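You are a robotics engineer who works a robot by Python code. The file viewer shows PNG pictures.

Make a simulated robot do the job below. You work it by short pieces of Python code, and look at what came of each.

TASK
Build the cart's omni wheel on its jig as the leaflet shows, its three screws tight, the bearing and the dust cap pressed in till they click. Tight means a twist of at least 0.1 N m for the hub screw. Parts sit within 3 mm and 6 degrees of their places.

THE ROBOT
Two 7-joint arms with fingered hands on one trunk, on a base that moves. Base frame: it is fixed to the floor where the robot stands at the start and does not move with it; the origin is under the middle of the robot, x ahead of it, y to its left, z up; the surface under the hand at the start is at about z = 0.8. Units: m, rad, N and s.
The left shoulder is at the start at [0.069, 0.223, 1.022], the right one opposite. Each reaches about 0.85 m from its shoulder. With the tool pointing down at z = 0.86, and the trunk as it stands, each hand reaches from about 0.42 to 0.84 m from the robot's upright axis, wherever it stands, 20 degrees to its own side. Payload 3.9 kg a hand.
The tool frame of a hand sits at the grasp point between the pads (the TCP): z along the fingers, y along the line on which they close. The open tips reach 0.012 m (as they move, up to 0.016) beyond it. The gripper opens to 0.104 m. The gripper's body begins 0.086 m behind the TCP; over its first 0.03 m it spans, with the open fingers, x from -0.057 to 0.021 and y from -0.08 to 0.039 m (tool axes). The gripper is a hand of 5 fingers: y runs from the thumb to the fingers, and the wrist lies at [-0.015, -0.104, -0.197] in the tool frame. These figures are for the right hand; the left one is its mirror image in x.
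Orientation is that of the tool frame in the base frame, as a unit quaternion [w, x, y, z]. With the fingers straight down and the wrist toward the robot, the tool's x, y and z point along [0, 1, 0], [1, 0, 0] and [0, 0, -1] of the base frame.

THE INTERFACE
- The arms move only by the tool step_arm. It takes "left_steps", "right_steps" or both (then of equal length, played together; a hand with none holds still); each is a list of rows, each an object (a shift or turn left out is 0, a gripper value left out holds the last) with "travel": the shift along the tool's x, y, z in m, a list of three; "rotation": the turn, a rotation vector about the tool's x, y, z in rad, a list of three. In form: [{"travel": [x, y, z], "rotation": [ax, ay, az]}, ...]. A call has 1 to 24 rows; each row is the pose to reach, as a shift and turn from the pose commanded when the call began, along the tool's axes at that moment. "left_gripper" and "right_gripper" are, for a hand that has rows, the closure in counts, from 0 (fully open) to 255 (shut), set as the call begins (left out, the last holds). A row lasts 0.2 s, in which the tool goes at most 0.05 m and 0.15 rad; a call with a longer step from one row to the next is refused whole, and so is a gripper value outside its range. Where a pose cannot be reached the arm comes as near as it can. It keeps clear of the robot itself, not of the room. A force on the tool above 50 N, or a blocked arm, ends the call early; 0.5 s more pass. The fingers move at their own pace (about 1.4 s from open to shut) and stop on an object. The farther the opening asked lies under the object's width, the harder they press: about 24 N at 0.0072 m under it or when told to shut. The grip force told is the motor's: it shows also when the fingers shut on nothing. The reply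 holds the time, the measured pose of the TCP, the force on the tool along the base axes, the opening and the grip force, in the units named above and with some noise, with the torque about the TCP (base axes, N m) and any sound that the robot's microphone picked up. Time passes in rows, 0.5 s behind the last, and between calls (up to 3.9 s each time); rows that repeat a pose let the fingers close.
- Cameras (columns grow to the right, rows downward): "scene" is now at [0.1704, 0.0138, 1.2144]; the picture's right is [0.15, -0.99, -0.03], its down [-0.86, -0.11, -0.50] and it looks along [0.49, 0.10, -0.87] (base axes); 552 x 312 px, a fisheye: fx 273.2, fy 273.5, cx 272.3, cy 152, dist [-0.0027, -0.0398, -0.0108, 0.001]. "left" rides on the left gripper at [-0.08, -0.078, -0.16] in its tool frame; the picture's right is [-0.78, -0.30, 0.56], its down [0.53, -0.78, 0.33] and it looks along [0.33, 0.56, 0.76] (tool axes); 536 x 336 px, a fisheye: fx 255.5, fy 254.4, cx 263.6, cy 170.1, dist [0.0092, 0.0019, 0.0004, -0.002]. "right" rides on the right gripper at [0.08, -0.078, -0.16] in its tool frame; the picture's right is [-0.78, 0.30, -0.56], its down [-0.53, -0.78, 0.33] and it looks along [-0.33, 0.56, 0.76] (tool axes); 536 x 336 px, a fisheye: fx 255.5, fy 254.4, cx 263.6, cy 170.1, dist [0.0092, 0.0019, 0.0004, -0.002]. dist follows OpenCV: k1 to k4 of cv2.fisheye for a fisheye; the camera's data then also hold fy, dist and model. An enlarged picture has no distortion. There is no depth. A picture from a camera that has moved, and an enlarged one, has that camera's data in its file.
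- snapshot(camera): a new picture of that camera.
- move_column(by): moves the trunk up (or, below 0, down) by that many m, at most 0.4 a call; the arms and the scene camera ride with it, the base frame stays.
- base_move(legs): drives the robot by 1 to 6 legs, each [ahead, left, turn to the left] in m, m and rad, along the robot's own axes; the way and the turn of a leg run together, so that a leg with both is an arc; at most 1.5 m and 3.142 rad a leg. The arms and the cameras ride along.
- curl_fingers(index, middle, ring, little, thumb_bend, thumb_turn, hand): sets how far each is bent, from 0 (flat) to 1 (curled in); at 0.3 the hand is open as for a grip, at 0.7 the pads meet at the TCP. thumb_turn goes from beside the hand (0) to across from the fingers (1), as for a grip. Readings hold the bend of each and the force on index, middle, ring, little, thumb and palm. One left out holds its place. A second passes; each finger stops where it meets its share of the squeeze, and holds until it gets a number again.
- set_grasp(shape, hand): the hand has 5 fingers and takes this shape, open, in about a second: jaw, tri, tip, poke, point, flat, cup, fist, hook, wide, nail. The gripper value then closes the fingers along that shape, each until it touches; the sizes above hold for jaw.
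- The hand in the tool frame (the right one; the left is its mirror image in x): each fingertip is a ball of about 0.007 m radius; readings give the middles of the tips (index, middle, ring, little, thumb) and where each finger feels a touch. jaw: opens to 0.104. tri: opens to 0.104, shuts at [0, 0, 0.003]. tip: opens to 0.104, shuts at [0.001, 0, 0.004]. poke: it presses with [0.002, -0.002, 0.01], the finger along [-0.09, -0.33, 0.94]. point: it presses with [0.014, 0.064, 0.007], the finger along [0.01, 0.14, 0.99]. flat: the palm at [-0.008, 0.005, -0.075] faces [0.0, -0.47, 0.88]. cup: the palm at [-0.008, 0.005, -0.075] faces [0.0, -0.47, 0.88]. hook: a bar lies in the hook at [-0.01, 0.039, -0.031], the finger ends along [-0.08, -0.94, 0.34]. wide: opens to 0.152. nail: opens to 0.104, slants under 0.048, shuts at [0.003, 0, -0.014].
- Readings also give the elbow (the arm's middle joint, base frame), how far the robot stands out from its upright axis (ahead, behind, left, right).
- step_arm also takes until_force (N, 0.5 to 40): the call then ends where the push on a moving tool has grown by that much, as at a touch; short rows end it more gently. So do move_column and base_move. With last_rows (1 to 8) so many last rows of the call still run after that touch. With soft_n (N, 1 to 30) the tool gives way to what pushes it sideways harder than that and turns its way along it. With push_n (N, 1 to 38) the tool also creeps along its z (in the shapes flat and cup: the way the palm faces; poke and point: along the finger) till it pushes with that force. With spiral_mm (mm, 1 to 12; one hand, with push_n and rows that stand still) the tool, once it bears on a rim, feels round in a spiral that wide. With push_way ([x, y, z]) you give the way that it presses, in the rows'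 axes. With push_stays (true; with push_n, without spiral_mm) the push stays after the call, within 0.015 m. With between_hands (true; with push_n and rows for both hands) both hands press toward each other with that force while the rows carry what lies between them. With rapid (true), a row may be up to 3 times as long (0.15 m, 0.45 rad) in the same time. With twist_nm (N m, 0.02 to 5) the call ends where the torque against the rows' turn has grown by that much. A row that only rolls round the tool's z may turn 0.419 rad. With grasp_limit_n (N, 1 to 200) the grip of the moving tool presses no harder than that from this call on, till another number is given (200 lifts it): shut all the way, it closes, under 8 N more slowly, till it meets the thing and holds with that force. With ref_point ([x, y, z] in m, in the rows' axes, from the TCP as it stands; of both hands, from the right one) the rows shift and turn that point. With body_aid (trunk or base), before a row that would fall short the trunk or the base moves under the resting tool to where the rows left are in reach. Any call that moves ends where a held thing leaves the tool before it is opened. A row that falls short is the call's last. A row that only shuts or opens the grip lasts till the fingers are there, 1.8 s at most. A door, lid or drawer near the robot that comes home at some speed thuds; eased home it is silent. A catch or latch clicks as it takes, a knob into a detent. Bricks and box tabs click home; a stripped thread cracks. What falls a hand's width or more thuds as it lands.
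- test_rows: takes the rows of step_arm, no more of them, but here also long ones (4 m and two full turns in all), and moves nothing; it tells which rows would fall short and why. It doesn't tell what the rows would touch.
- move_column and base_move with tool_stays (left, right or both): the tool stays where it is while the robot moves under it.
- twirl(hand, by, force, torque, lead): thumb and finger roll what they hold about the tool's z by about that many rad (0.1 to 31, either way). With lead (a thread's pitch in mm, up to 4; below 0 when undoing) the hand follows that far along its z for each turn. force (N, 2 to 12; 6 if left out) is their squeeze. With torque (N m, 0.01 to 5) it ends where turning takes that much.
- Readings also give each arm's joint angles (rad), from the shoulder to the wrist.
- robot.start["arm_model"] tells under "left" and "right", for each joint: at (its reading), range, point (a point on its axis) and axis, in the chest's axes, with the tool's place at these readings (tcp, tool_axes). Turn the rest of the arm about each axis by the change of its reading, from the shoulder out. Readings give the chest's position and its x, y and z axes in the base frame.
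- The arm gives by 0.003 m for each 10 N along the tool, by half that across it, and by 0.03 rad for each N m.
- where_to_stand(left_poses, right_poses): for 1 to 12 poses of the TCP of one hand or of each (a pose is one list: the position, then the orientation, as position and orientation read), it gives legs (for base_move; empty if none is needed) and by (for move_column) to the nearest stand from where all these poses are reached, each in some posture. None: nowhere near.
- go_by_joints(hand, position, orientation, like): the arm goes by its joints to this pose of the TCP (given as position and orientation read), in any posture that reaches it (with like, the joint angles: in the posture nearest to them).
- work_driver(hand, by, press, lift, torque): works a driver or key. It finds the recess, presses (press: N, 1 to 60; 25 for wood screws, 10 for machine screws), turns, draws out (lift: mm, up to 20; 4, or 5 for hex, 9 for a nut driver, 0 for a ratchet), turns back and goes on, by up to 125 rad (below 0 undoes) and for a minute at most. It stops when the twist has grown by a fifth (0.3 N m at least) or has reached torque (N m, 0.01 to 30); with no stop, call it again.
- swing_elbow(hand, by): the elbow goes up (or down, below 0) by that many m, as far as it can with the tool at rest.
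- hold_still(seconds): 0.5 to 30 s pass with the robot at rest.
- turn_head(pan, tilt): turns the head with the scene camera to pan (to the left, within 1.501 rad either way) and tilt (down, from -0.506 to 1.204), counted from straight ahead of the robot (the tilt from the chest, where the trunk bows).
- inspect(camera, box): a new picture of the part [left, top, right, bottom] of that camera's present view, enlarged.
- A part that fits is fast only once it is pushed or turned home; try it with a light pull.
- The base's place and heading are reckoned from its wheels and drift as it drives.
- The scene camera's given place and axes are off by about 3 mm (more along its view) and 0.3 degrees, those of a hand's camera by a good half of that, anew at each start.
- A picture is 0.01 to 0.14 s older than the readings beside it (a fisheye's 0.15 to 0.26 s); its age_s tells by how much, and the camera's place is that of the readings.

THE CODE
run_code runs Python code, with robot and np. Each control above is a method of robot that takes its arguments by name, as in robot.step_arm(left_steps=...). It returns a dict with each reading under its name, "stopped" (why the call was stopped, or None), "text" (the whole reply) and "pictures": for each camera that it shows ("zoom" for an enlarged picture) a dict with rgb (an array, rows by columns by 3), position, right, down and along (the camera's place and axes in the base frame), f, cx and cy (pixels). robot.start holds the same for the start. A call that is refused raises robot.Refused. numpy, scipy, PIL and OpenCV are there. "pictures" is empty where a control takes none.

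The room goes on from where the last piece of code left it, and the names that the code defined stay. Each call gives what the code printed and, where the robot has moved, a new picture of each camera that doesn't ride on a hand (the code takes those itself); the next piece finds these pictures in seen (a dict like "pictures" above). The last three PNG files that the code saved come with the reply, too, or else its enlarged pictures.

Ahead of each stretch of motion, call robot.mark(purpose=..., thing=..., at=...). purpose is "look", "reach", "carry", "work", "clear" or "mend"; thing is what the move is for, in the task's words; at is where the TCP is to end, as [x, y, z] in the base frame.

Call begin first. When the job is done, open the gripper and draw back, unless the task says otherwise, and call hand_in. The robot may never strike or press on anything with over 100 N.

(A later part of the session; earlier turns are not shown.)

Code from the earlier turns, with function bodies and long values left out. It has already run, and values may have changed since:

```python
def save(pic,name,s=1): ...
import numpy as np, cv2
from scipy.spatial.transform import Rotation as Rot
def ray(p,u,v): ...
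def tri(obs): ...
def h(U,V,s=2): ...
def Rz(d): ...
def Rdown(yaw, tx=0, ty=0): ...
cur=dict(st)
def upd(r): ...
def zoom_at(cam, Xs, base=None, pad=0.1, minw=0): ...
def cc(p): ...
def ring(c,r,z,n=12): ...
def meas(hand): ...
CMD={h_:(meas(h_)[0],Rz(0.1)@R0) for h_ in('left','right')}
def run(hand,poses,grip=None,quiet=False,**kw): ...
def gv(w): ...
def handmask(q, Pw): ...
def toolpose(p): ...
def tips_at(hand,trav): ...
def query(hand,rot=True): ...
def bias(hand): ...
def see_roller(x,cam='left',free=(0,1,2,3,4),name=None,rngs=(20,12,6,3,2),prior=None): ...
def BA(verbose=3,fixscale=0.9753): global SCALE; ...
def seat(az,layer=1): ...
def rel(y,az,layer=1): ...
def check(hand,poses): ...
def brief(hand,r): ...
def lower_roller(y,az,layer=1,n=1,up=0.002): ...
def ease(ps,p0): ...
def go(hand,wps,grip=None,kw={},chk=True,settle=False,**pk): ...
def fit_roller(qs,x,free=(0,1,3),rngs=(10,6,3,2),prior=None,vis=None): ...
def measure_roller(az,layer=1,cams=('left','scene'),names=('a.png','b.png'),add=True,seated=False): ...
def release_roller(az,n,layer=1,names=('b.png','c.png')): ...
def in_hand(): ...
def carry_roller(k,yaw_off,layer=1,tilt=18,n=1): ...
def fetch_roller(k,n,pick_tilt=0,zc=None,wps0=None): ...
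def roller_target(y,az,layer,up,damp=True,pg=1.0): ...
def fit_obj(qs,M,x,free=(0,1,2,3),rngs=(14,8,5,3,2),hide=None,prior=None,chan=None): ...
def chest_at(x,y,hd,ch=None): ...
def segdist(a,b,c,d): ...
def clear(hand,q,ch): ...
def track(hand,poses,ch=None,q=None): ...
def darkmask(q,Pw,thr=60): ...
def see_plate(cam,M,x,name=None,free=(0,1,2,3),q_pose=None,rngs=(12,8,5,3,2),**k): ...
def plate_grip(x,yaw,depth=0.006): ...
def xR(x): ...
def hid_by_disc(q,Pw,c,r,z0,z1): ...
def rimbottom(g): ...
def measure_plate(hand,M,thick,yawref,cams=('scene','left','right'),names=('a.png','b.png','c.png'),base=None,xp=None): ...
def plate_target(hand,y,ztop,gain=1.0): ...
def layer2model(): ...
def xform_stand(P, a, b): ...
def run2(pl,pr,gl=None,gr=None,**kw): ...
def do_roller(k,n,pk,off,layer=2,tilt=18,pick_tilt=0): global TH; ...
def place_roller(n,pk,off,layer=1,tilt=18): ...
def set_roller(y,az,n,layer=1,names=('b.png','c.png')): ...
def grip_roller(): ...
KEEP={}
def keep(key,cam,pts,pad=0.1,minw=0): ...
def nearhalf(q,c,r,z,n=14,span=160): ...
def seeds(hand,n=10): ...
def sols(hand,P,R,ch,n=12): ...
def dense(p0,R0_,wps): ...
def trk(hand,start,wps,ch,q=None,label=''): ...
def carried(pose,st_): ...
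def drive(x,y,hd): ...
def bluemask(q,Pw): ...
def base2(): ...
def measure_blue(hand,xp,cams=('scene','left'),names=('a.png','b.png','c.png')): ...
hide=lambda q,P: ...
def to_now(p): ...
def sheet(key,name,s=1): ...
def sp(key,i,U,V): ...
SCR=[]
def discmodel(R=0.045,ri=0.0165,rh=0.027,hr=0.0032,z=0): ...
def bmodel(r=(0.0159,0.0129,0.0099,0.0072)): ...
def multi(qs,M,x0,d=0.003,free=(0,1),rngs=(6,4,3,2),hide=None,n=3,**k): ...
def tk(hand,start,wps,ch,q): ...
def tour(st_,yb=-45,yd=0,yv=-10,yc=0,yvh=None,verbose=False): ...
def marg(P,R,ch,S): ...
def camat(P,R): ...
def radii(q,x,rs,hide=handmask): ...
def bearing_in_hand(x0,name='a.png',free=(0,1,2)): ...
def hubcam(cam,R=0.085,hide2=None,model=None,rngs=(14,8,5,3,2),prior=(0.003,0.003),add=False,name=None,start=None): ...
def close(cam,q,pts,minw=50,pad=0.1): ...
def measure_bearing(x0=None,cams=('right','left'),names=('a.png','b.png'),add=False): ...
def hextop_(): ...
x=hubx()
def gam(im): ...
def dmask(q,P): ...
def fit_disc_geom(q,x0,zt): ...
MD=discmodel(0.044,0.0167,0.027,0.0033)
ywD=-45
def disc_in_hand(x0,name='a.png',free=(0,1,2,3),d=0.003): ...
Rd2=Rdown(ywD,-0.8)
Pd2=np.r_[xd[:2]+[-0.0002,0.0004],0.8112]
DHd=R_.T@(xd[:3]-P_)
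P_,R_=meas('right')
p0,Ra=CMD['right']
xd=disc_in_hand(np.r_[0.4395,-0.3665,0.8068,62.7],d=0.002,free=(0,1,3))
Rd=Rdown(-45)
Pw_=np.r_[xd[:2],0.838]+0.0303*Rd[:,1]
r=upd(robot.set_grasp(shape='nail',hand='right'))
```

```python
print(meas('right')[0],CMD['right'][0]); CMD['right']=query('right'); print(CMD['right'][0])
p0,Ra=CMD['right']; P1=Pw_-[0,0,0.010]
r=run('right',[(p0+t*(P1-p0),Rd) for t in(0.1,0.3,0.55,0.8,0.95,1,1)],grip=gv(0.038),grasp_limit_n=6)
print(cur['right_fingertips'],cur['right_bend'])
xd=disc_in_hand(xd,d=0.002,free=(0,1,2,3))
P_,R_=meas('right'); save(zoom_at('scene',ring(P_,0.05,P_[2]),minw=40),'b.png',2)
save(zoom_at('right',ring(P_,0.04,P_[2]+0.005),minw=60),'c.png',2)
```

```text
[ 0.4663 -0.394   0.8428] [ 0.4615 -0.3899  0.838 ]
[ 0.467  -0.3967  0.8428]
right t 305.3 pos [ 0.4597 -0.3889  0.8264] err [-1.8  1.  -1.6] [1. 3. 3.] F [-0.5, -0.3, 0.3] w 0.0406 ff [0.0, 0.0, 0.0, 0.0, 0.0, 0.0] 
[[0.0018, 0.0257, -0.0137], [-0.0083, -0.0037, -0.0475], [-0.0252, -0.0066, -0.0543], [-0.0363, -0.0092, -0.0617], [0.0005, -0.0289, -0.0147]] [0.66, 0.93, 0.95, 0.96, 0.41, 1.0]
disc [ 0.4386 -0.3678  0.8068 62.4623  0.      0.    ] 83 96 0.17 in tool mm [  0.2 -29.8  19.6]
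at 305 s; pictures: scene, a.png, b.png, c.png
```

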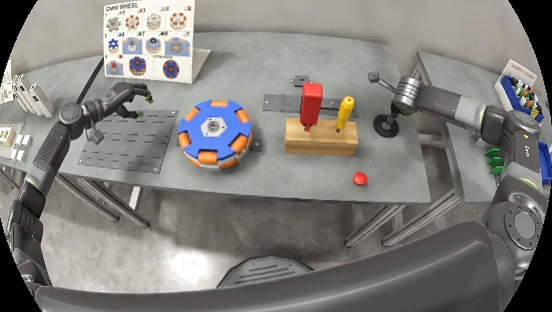

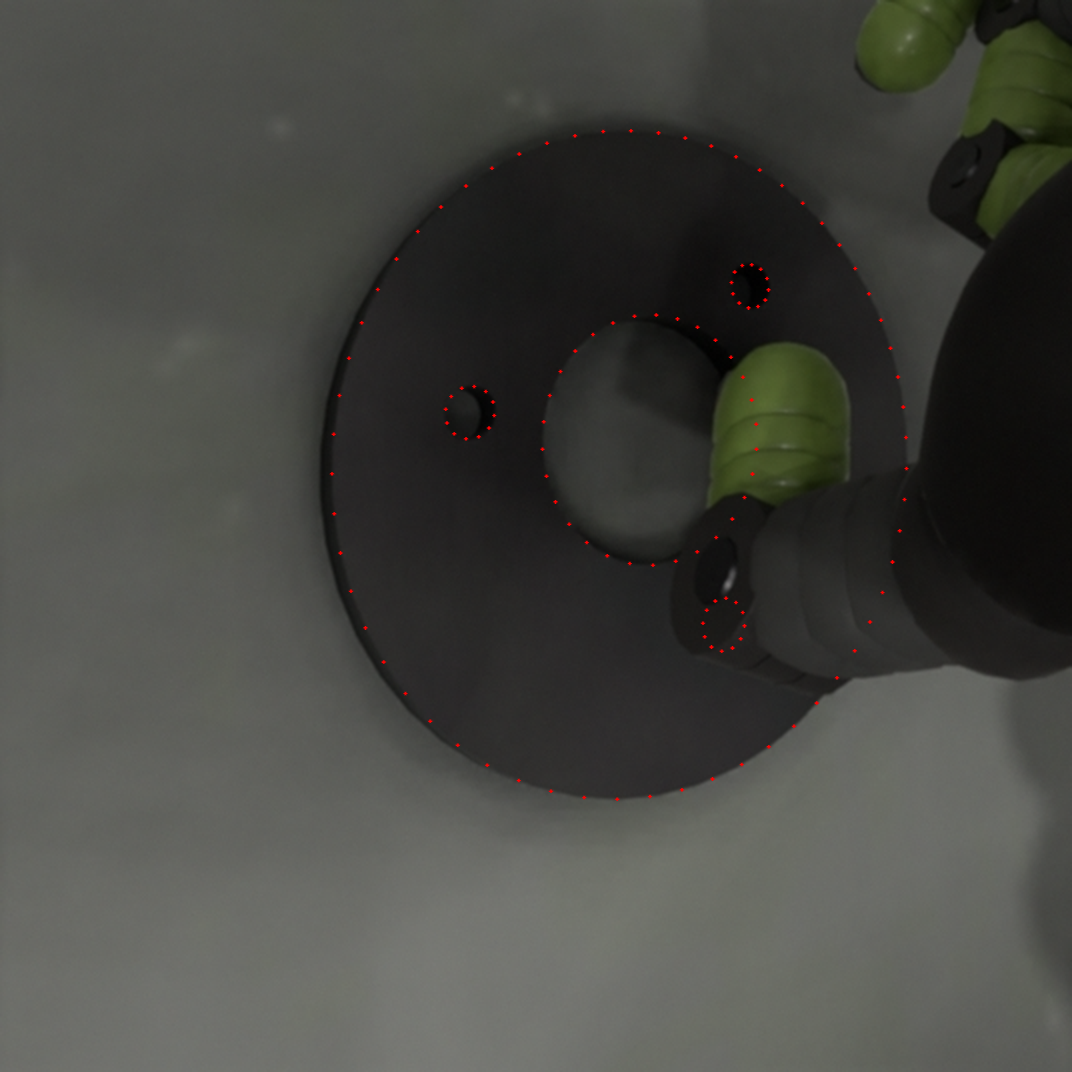

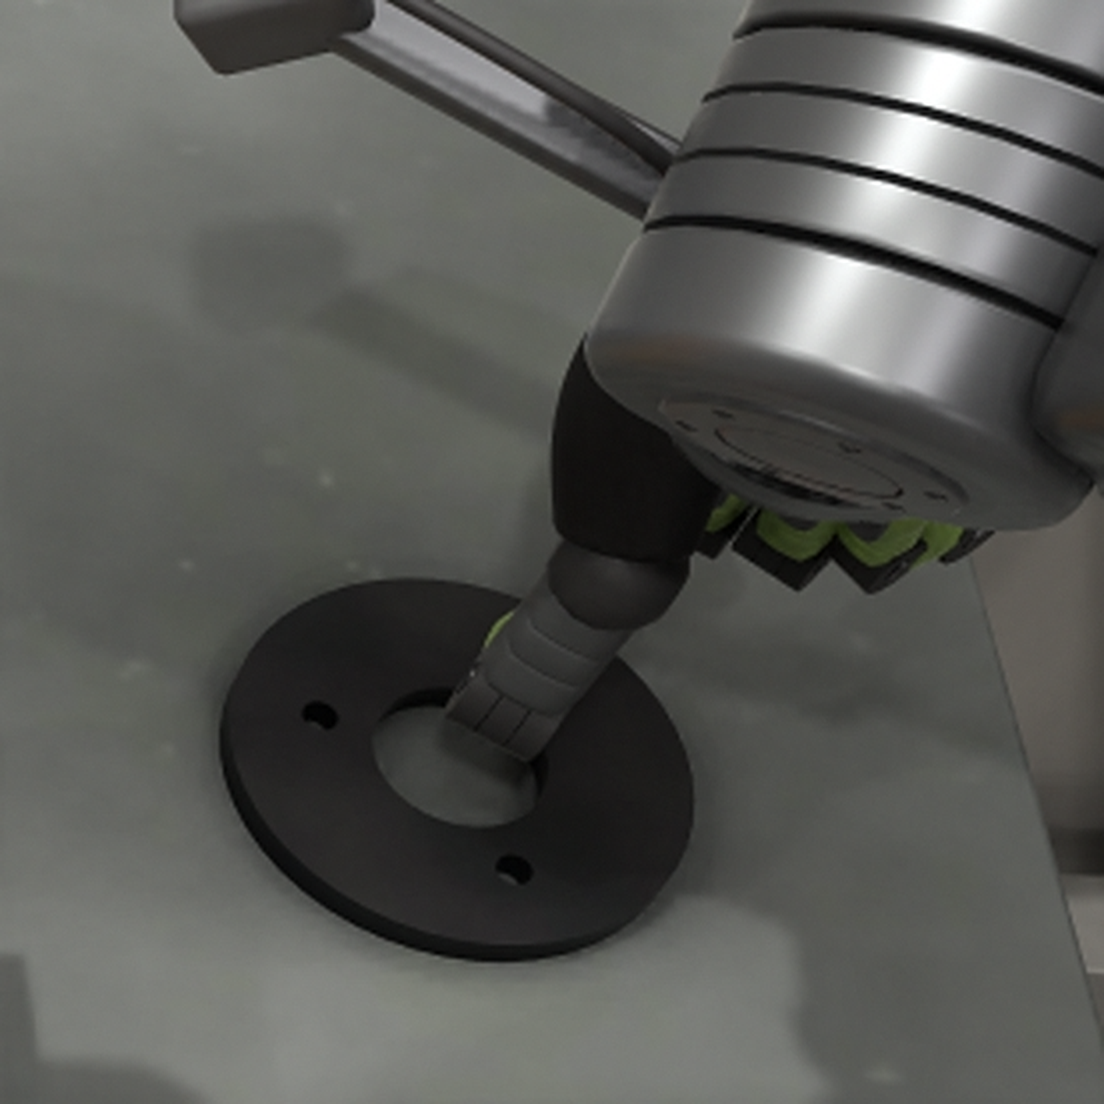

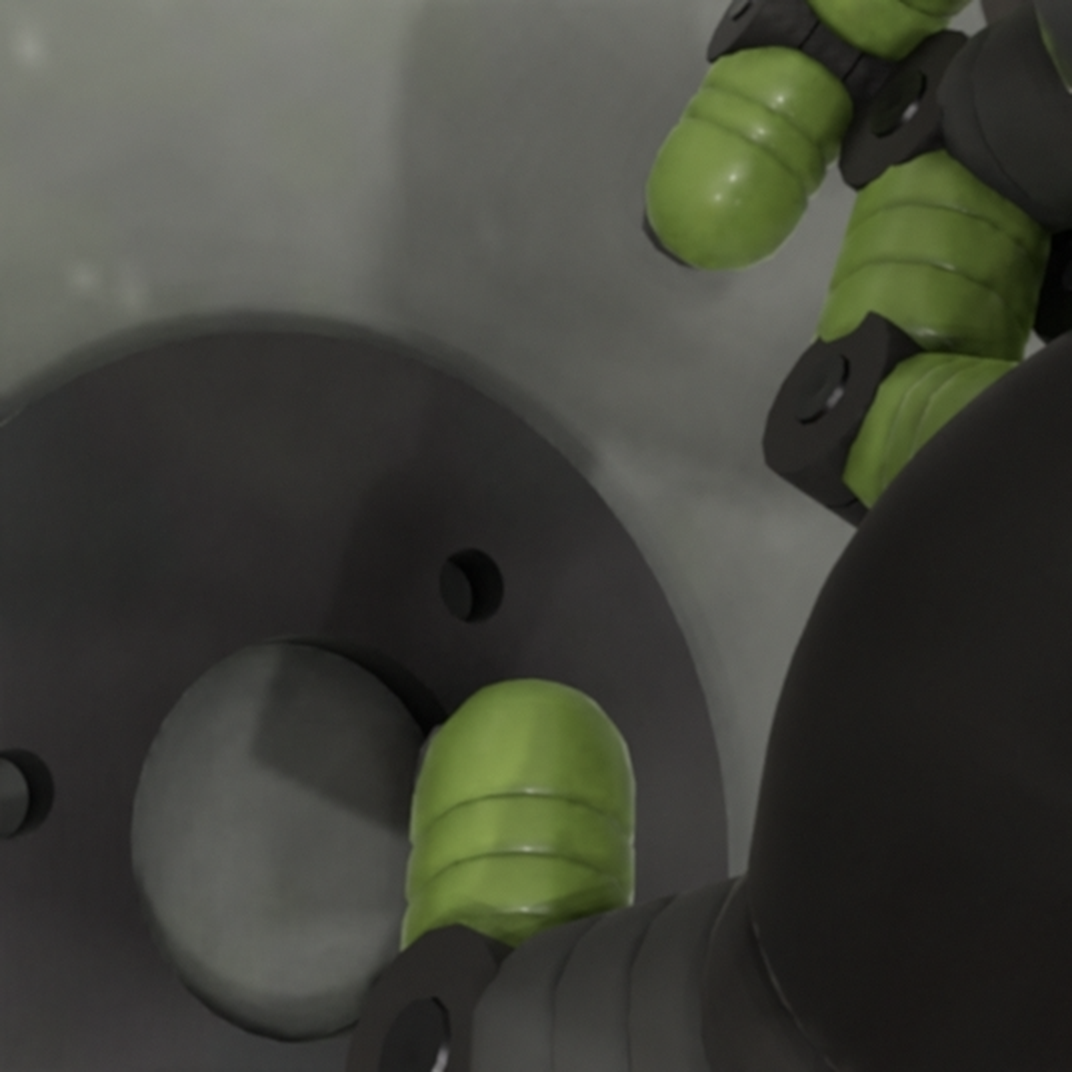

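```python
zs=zoom_at('scene',ring(P_,0.05,P_[2]),minw=40); zr=zoom_at('right',ring(np.r_[xd[:3]],0.065,xd[2]),minw=60,pad=0)
X,res=tri([(cc(zs),*h(470,680)),(cc(zr),*h(715,568))]); print(R_.T@(X-P_),res)
d_=R_.T@ray(cc(zr),*h(715,568)); o_=R_.T@(cc(zr)['position']-P_)
for xx in(0.008,0.01,0.012): print(o_+d_*(xx-o_[0])/d_[0])
d_=R_.T@ray(cc(zr),*h(782,400)); print('tip',o_+d_*(0.0005-o_[0])/d_[0])
```

```text
[ 0.0058 -0.0519 -0.0233] [np.float64(0.3408162162719801), np.float64(0.34081621627207265)]
[ 0.008  -0.0528 -0.0269]
[ 0.01   -0.0535 -0.0307]
[ 0.012  -0.0543 -0.0345]
tip [ 0.0005 -0.03   -0.0152]
at 305 s; pictures: 1123_zoom.png, 1125_zoom.png
```

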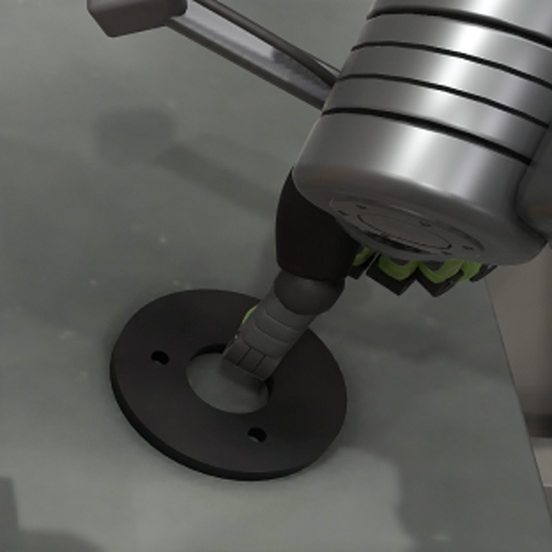

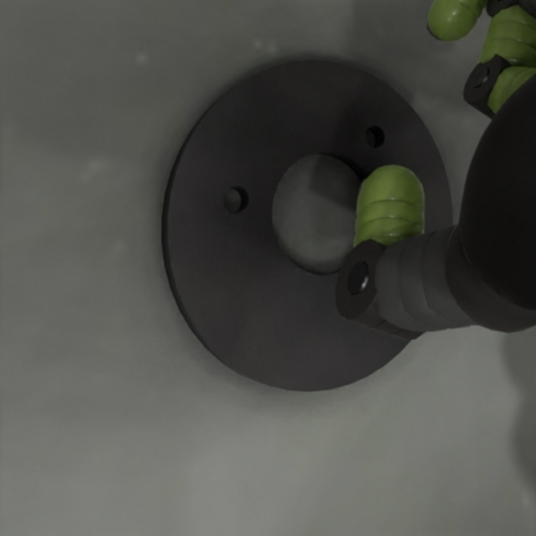

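```python
p0,Ra=CMD['right']; Rd3=Rdown(-45,-0.8); Pn=np.r_[p0[:2],0.7945]+0.0015*Rd[:,1]+np.array([-0.0005,0,0])
r=run('right',[(Pn+[0,0,h_],Rd3) for h_ in(0.028,0.023,0.018,0.013,0.009,0.006,0.0035,0.0015,0,-0.0015,-0.003,-0.0045)],until_force=2.5)
if r['stopped']: CMD['right']=query('right')
print(cur['right_fingertips'],[l for l in r['text'].split('\n') if 'touch' in l])
xd=disc_in_hand(xd,d=0.002,free=(0,1,2,3))
```

```text
right t 308.2 pos [ 0.4608 -0.3907  0.7949] err [0. 0. 0.] [2. 9. 2.] F [0.1, -1.0, 1.2] w 0.0376 ff [0.0, 0.0, 0.0, 0.0, 1.2, 0.0] STOP:stopped in row 12 (right hand): the force on the tool changed by as much as was asked; the commanded pose now lies on the row's line, as far along as 
[[0.0018, 0.0257, -0.0137], [-0.0083, -0.0037, -0.0475], [-0.0252, -0.0066, -0.0543], [-0.0363, -0.0092, -0.0617], [0.0022, -0.0264, -0.015]] ['right_touch: [-, -, -, -, [-0.0016, -0.0477, -0.0119]]']
disc [ 0.4389 -0.3666  0.8061 62.4069  0.      0.    ] 70 81 0.2 in tool mm [  1.6 -32.5 -11.4]
at 308 s; pictures: scene, a.png
```

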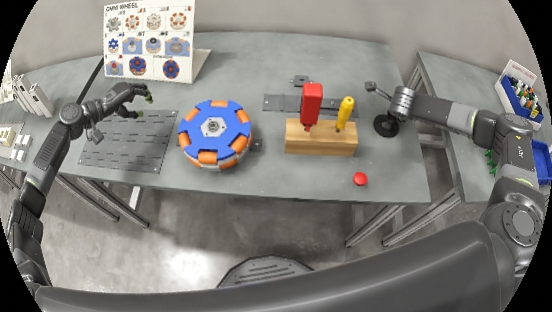

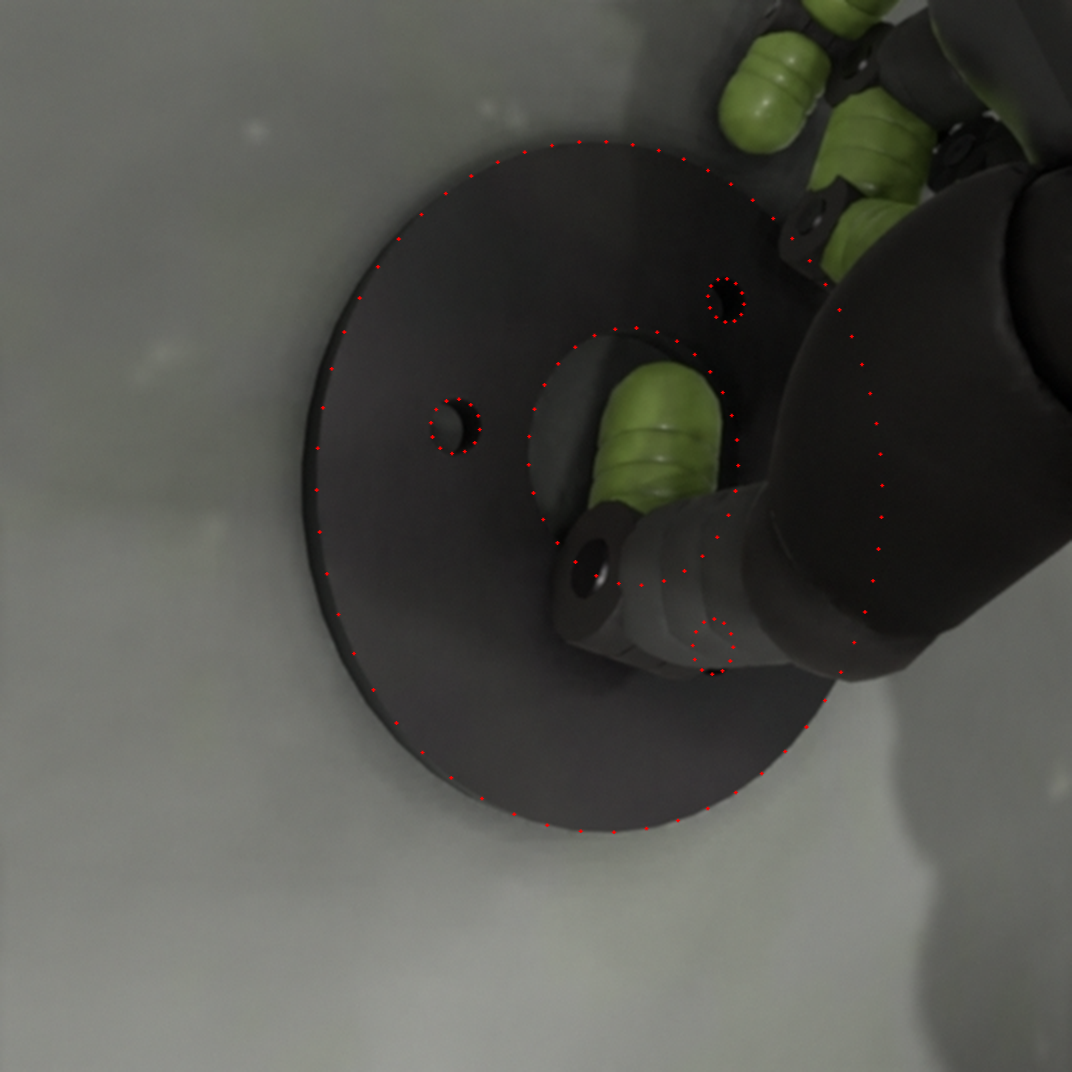

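```python
p0,Ra=CMD['right']
r=run('right',[(p0+t*0.0025*Ra[:,1]+t*0.0008*Ra[:,0],Ra) for t in(0.4,0.8,1,1,1)],push_n=4); CMD['right']=query('right')
print(cur['right_fingertips'],[l for l in r['text'].split('\n') if 'touch' in l])
xd=disc_in_hand(xd,d=0.002,free=(0,1,2,3))
```

```text
right t 309.5 pos [ 0.4637 -0.3926  0.7931] err [0. 0. 0.] [3. 6. 1.] F [1.6, -0.3, 2.4] w 0.0376 ff [0.0, 0.0, 0.0, 0.1, 3.0, 0.0] 
[[0.0018, 0.0257, -0.0137], [-0.0083, -0.0037, -0.0475], [-0.0252, -0.0066, -0.0543], [-0.0363, -0.0092, -0.0617], [0.0022, -0.0264, -0.015]] ['right_touch: [-, -, -, -, [-0.0012, -0.0505, -0.0126]]']
disc [ 0.4402 -0.3695  0.8062 62.4284  0.      0.    ] 75 84 0.23 in tool mm [ -0.3 -32.9 -13.4]
at 310 s; pictures: scene, a.png
```

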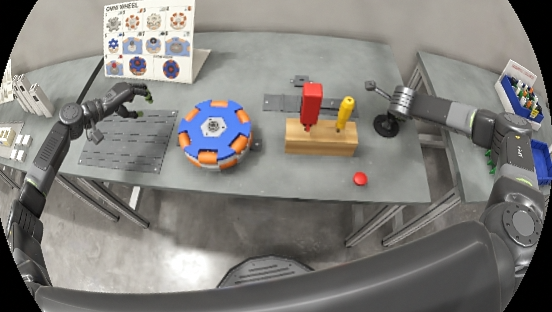

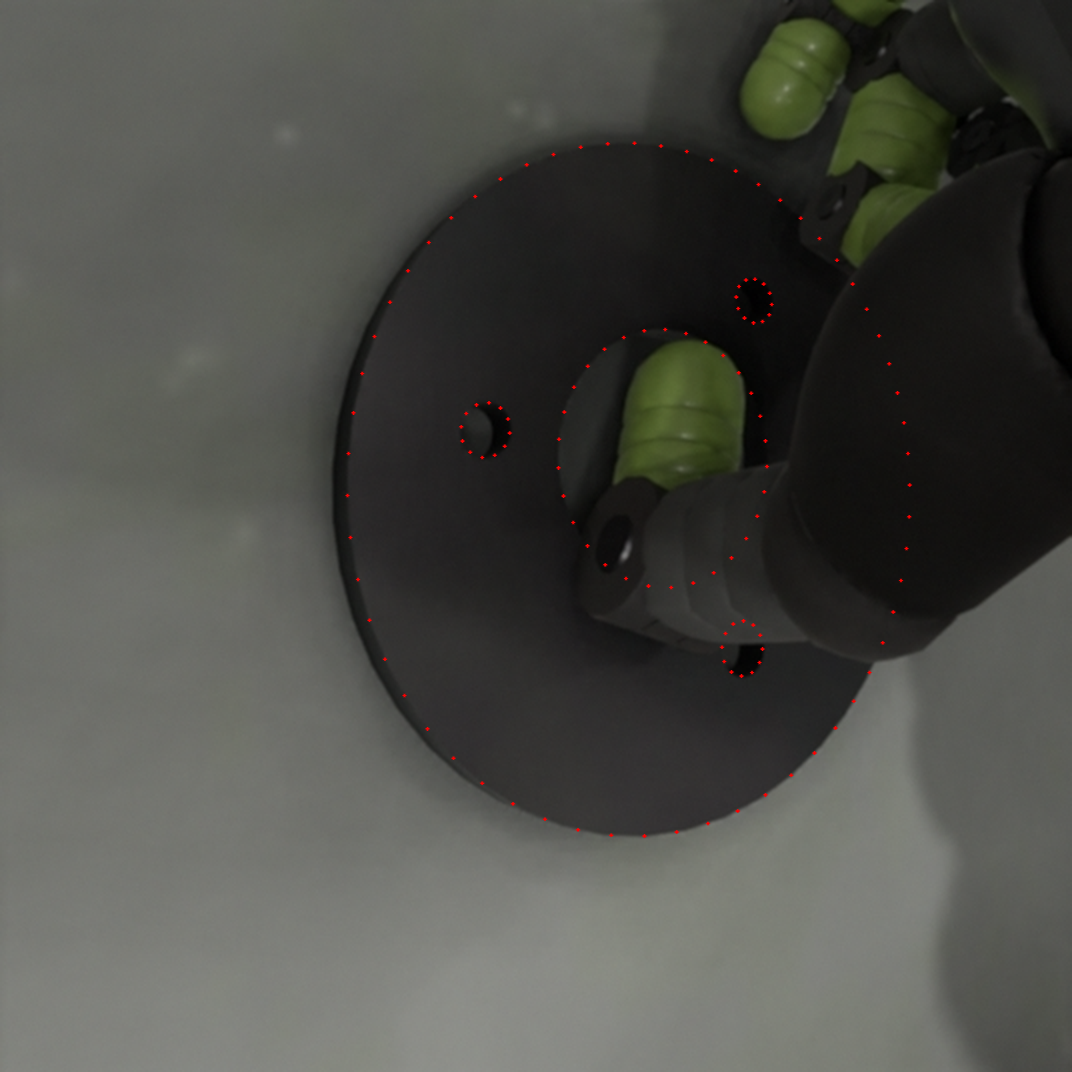

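```python
r=run('right',[CMD['right']]*5,grip=255,grasp_limit_n=6,push_n=3); CMD['right']=query('right')
print(cur['right_fingertips'],cur['right_finger_force'],[l for l in r['text'].split('\n') if 'touch' in l])
xd=disc_in_hand(xd,d=0.003,free=range(6)); print(np.degrees(xd[4:]))
```

```text
right t 311.9 pos [ 0.4632 -0.392   0.7938] err [0. 0. 0.] [3. 6. 0.] F [-0.7, -0.6, 2.0] w 0.0208 ff [5.8, 0.1, 0.0, 0.1, 9.8, 0.0] 
[[0.0022, 0.0132, -0.0126], [-0.0091, -0.0037, -0.0542], [-0.0245, -0.0065, -0.0632], [-0.036, -0.0081, -0.0689], [0.0025, -0.0246, -0.015]] 5.9 ['right_touch: [[0.0021, 0.0068, -0.009], -, -, -, [0.0061, -0.0191, -0.0085]]']
disc [ 0.4395 -0.3655  0.8068 60.1579 -0.0012 -0.0029] 74 84 0.22 in tool mm [  2.  -35.4 -13.2]
[-0.0696 -0.1654]
at 312 s; pictures: scene, a.png
```

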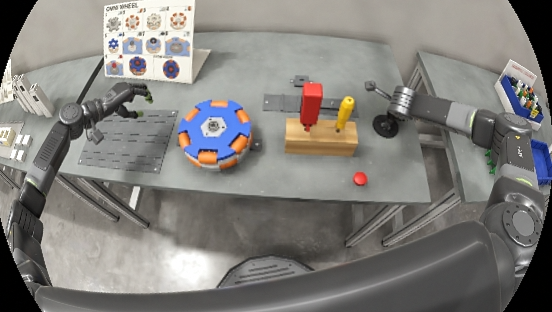

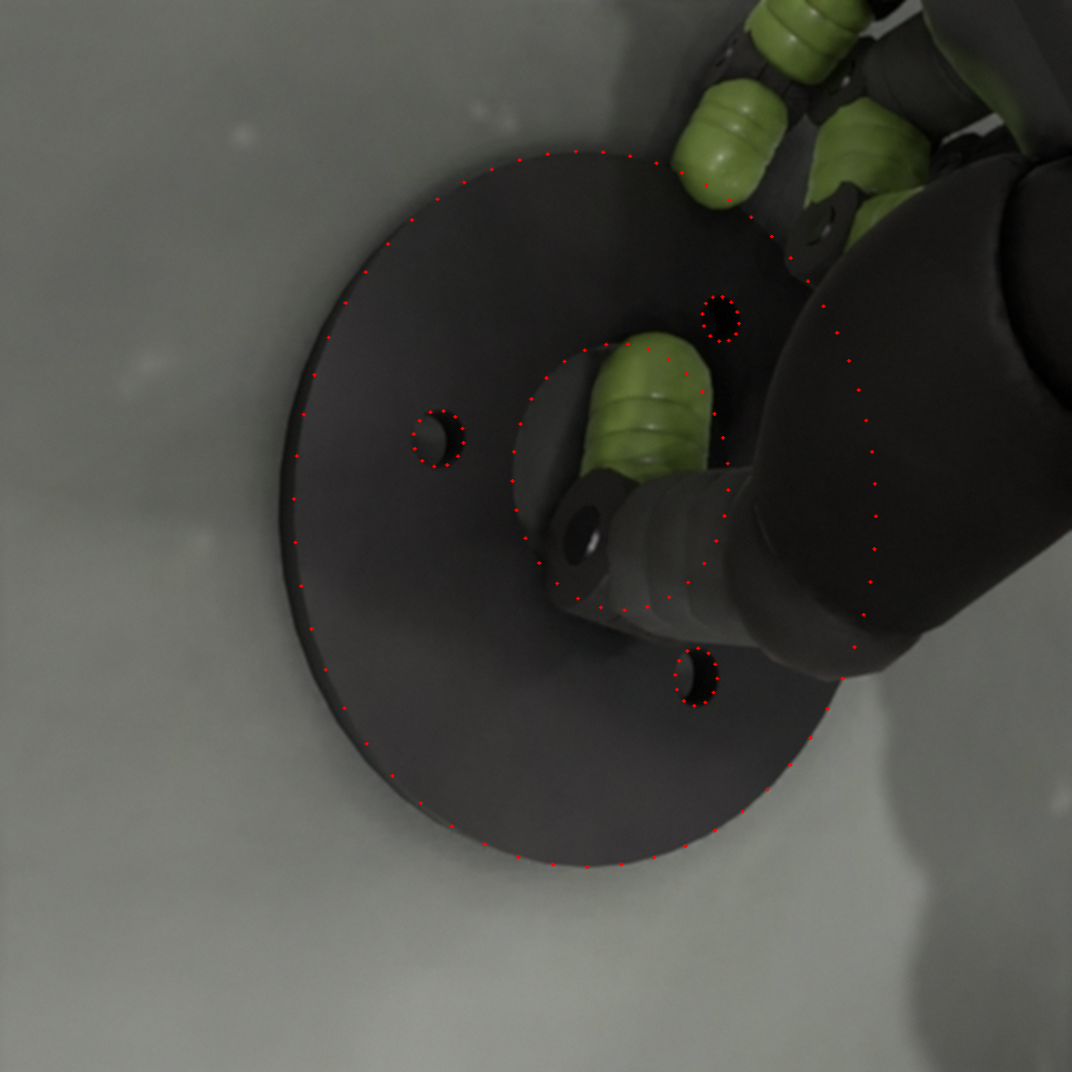

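```python
P_,R_=meas('right'); DHd=R_.T@(xd[:3]-P_); p0,Ra=CMD['right']
robot.mark(purpose='carry',thing='black disc',at=[0.459,0.163,0.881])
r=run('right',[(p0+[0,0,h_],Ra) for h_ in(0.003,0.008,0.013,0.0165,0.0178,0.018)])
print(cur['right_fingertips'],cur['right_finger_force'],[l for l in r['text'].split('\n') if 'touch' in l],cur['right_mean force'] if 'right_mean force' in r else '')
P_,R_=meas('right'); xd=disc_in_hand(np.r_[P_+R_@DHd,xd[3]],d=0.003,free=range(6)); print(np.degrees(xd[4:]))
save(zoom_at('scene',ring(xd,0.06,xd[2]),minw=40),'b.png',2)
```

```text
right t 313.2 pos [ 0.4628 -0.3896  0.811 ] err [-1.   1.8 -0.3] [ 3.  5. -1.] F [-0.1, 0.6, -0.5] w 0.0208 ff [5.3, 0.0, 0.0, 0.1, 5.4, 0.0] 
[[0.0022, 0.0132, -0.0126], [-0.0092, -0.0022, -0.0587], [-0.0247, -0.0048, -0.0657], [-0.0372, -0.0055, -0.0704], [0.0025, -0.0246, -0.015]] 6.5 ['right_touch: [[0.0007, 0.0083, -0.0092], -, -, -, [0.0019, -0.0177, -0.008]]'] 
disc [ 0.4395 -0.3656  0.8219 59.3343 -0.0451 -0.031 ] 76 83 0.18 in tool mm [  0.5 -33.3 -11.2]
[-2.5852 -1.7762]
at 313 s; pictures: scene, a.png, b.png
```

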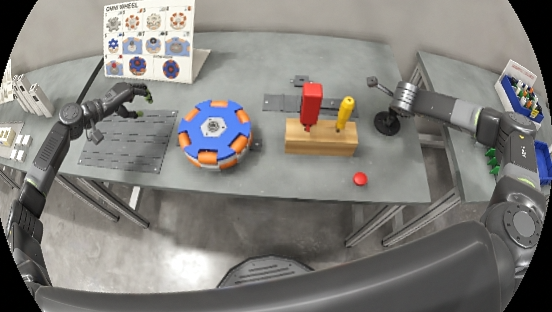

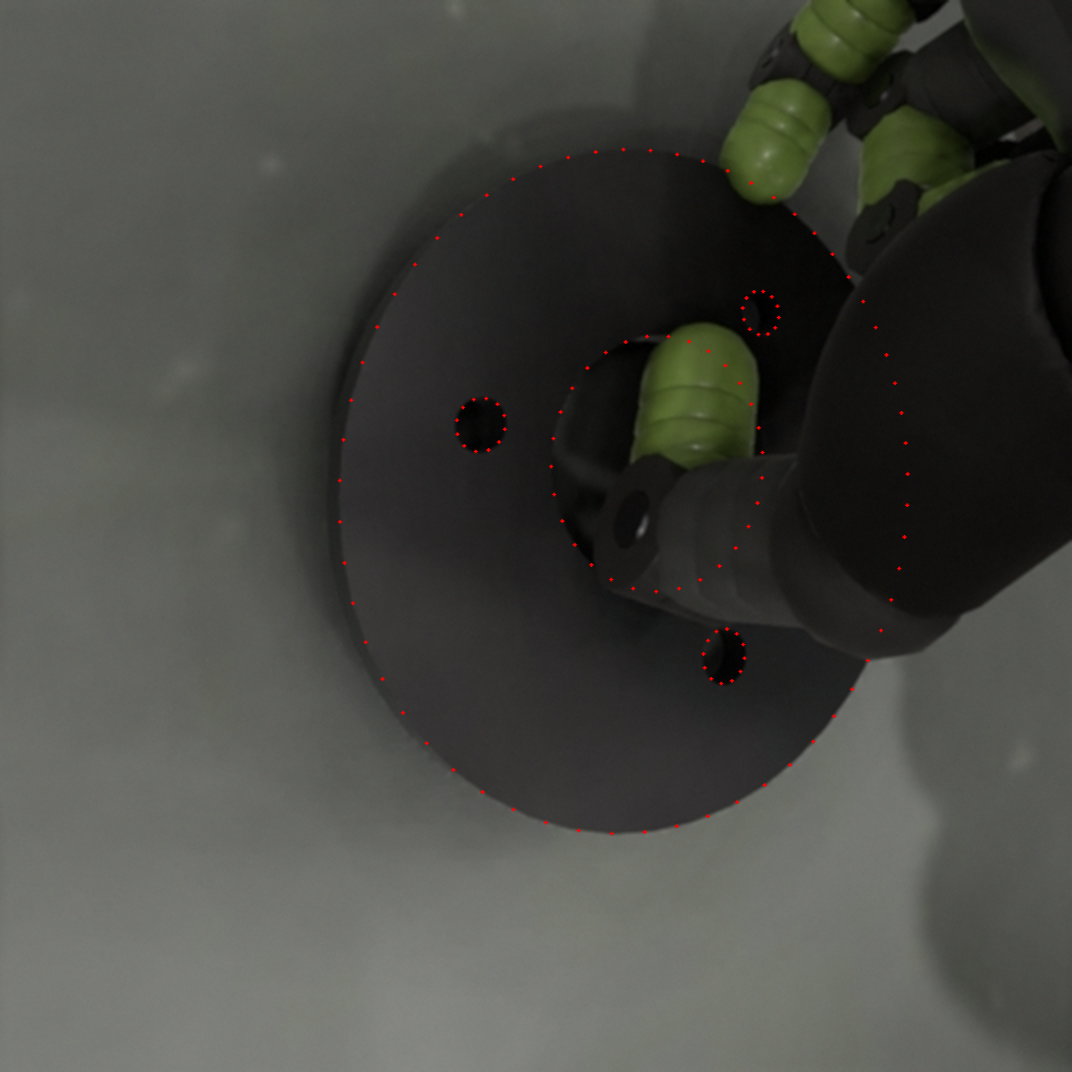

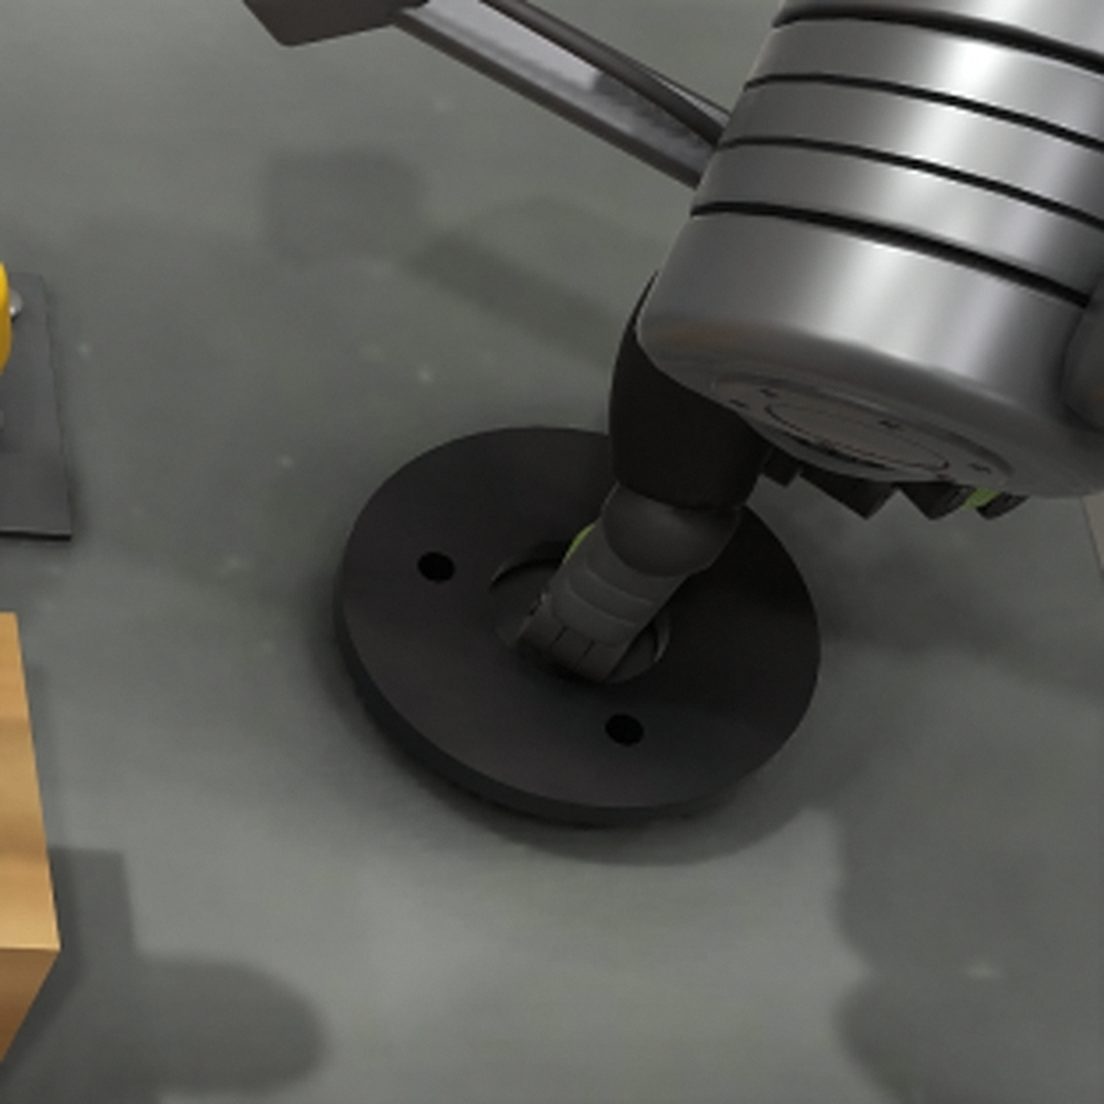

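```python
P_,R_=meas('right'); DHd=R_.T@(xd[:3]-P_); DR=R_.T@xR(xd); p0,Ra=CMD['right']
P1=np.array([0.555,-0.335,0.85]); R1=Rdown(-38,2)
r=go('right',[(p0+[0.01,0.002,0.015],Ra,0.01),(P1,R1)],start_slow=0.008,end_slow=0.01,acc=0.009,settle=True,grip=255,kw=dict(grasp_limit_n=8))
print(cur['right_fingertips'],cur['right_finger_force'],[l for l in r['text'].split('\n') if 'touch' in l])
def disc_pred():
    P_,R_=meas('right'); Rw=R_@DR; yw=np.degrees(np.arctan2(Rw[1,0],Rw[0,0])); rv=Rot.from_matrix(Rw@Rz(-yw)).as_rotvec(); return np.r_[P_+R_@DHd,yw,rv[:2]]
xp=disc_pred(); xd=disc_in_hand(xp,d=0.002,free=range(6)); print(np.degrees(xd[4:]),np.degrees(xp[4:]),xp[3])
keep('screws','right',np.array(SCR),minw=50,pad=0.3); save(KEEP['screws'][-1],'b.png',2)
```

```text
right t 315.3 pos [ 0.5552 -0.334   0.8507] err [0.2 1.  0.7] [-2. -4. -3.] F [-0.6, 0.5, -0.5] w 0.0174 ff [11.7, 0.0, 0.0, 0.0, 11.7, 0.1] 
[[0.0029, 0.0142, -0.0118], [-0.0092, -0.0022, -0.0587], [-0.0241, -0.0047, -0.0647], [-0.0372, -0.0055, -0.0704], [0.0022, -0.0224, -0.0142]] 8.0 ['right_touch: [[0.0, 0.0085, -0.009], -, -, -, [0.0007, -0.0173, -0.0072]]']
disc [ 0.5299 -0.3129  0.8611 66.1349 -0.0543  0.0629] 68 81 0.24 in tool mm [  1.  -33.3  -9.4]
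[-3.1116  3.6029] [-0.8662 -0.4301] 66.26247939704409
at 315 s; pictures: scene, a.png, b.png
```

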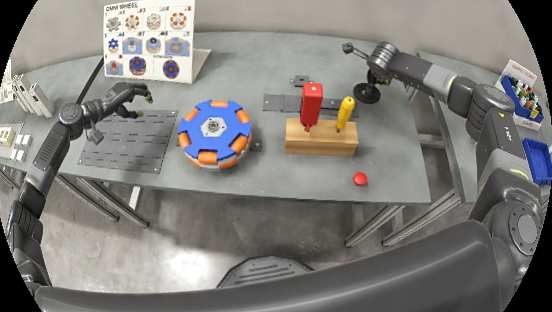

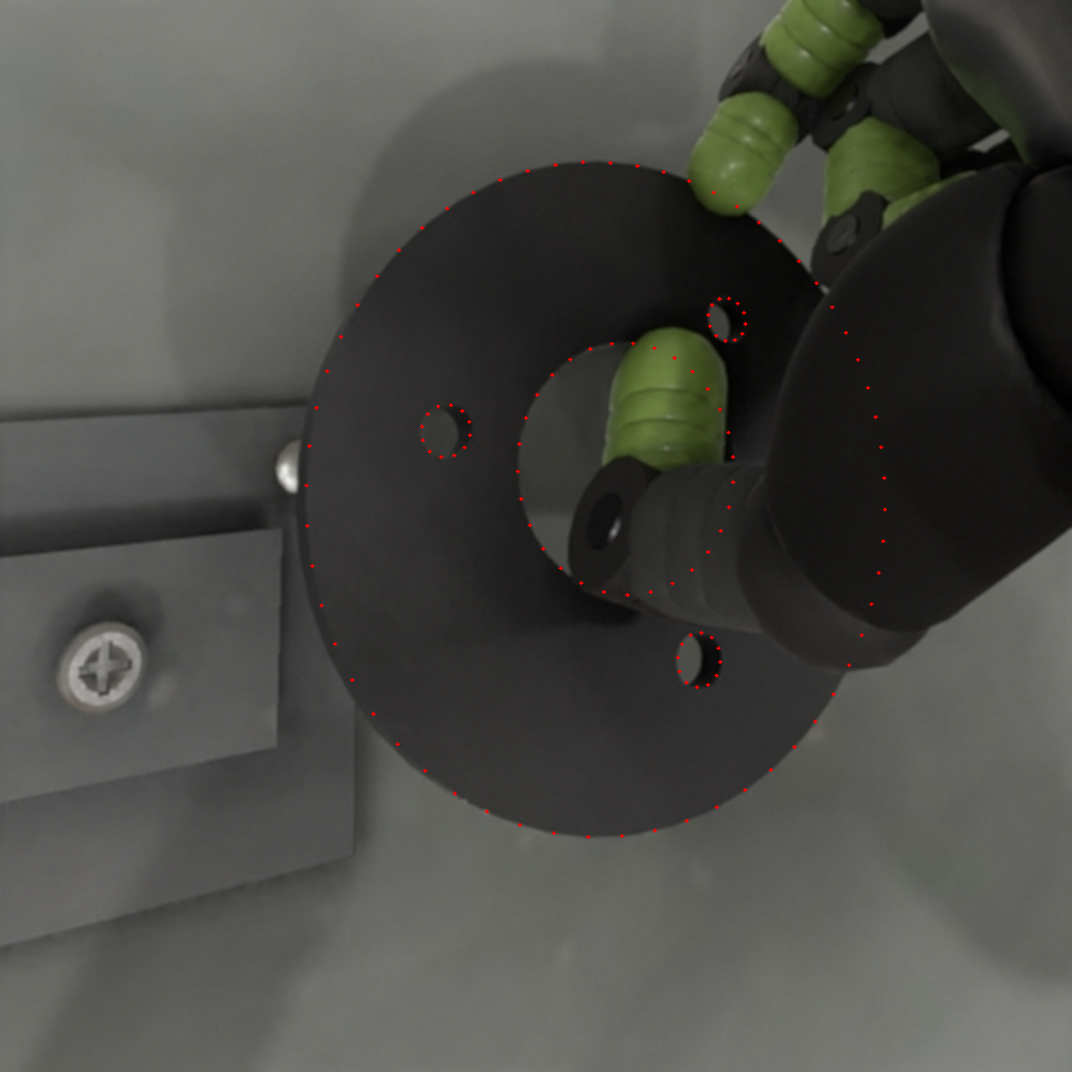

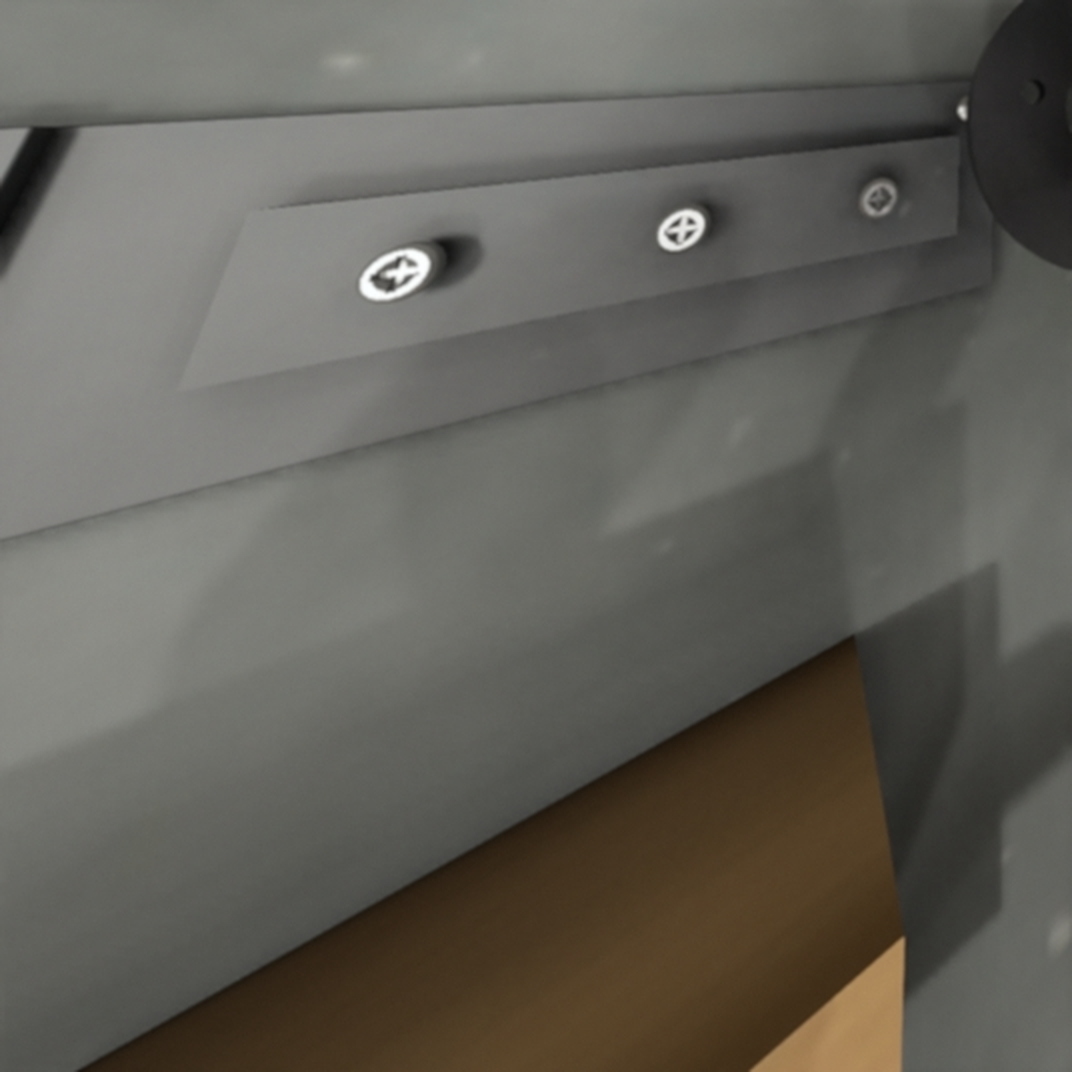

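```python
def rawfit(x0):
    z=zoom_at('right',ring(x0,0.065,x0[2]),minw=60,pad=0); q=cc(z)
    xd,a,b,m=fit_obj([q],MD,x0,free=range(6),rngs=(8,5,3,2),hide=handmask,chan=gam)
    P_,R_=meas('right'); n=R_.T@xR(xd)[:,2]; c=R_.T@(xd[:3]-P_)
    print('in tool',np.round(c*1000,2),'normal',np.round(np.degrees(n[:2]),2),'top at thumb/index',[round(1000*(c[2]-(n[0]*(0-c[0])+n[1]*(yy-c[1]))/n[2]),2) for yy in(-0.0172,0.009)],a,b,m); return xd
xd=rawfit(xd)
r=upd(robot.hold_still(seconds=0.8)); brief('right',r); print(cur['right_mean force'],cur['right_fingertips'],[l for l in r['text'].split('\n') if 'touch' in l])
xd=rawfit(xd)
```

```text
in tool [  0.99 -33.26  -9.36] normal [ 4.79 -0.83] top at thumb/index [np.float64(-9.67), np.float64(-10.06)] 67 80 0.25
right t 316.1 pos [ 0.5551 -0.334   0.8504] err [0.1 1.  0.4] [-2. -4. -3.] F [-0.1, -0.1, -0.8] w 0.0174 ff [11.5, 0.0, 0.0, 0.0, 11.6, 0.0] 
[-0.46, 0.3, -0.71] [[0.0029, 0.0142, -0.0118], [-0.0092, -0.0022, -0.0587], [-0.0241, -0.0047, -0.0647], [-0.0372, -0.0055, -0.0704], [0.0022, -0.0224, -0.0142]] ['right_touch: [[0.0, 0.0091, -0.0075], -, -, -, [0.0013, -0.0167, -0.0066]]']
in tool [  0.95 -33.24  -9.39] normal [ 4.76 -0.8 ] top at thumb/index [np.float64(-9.7), np.float64(-10.06)] 66 81 0.24
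at 316 s; pictures: scene, 1161_zoom.png, 1164_zoom.png
```

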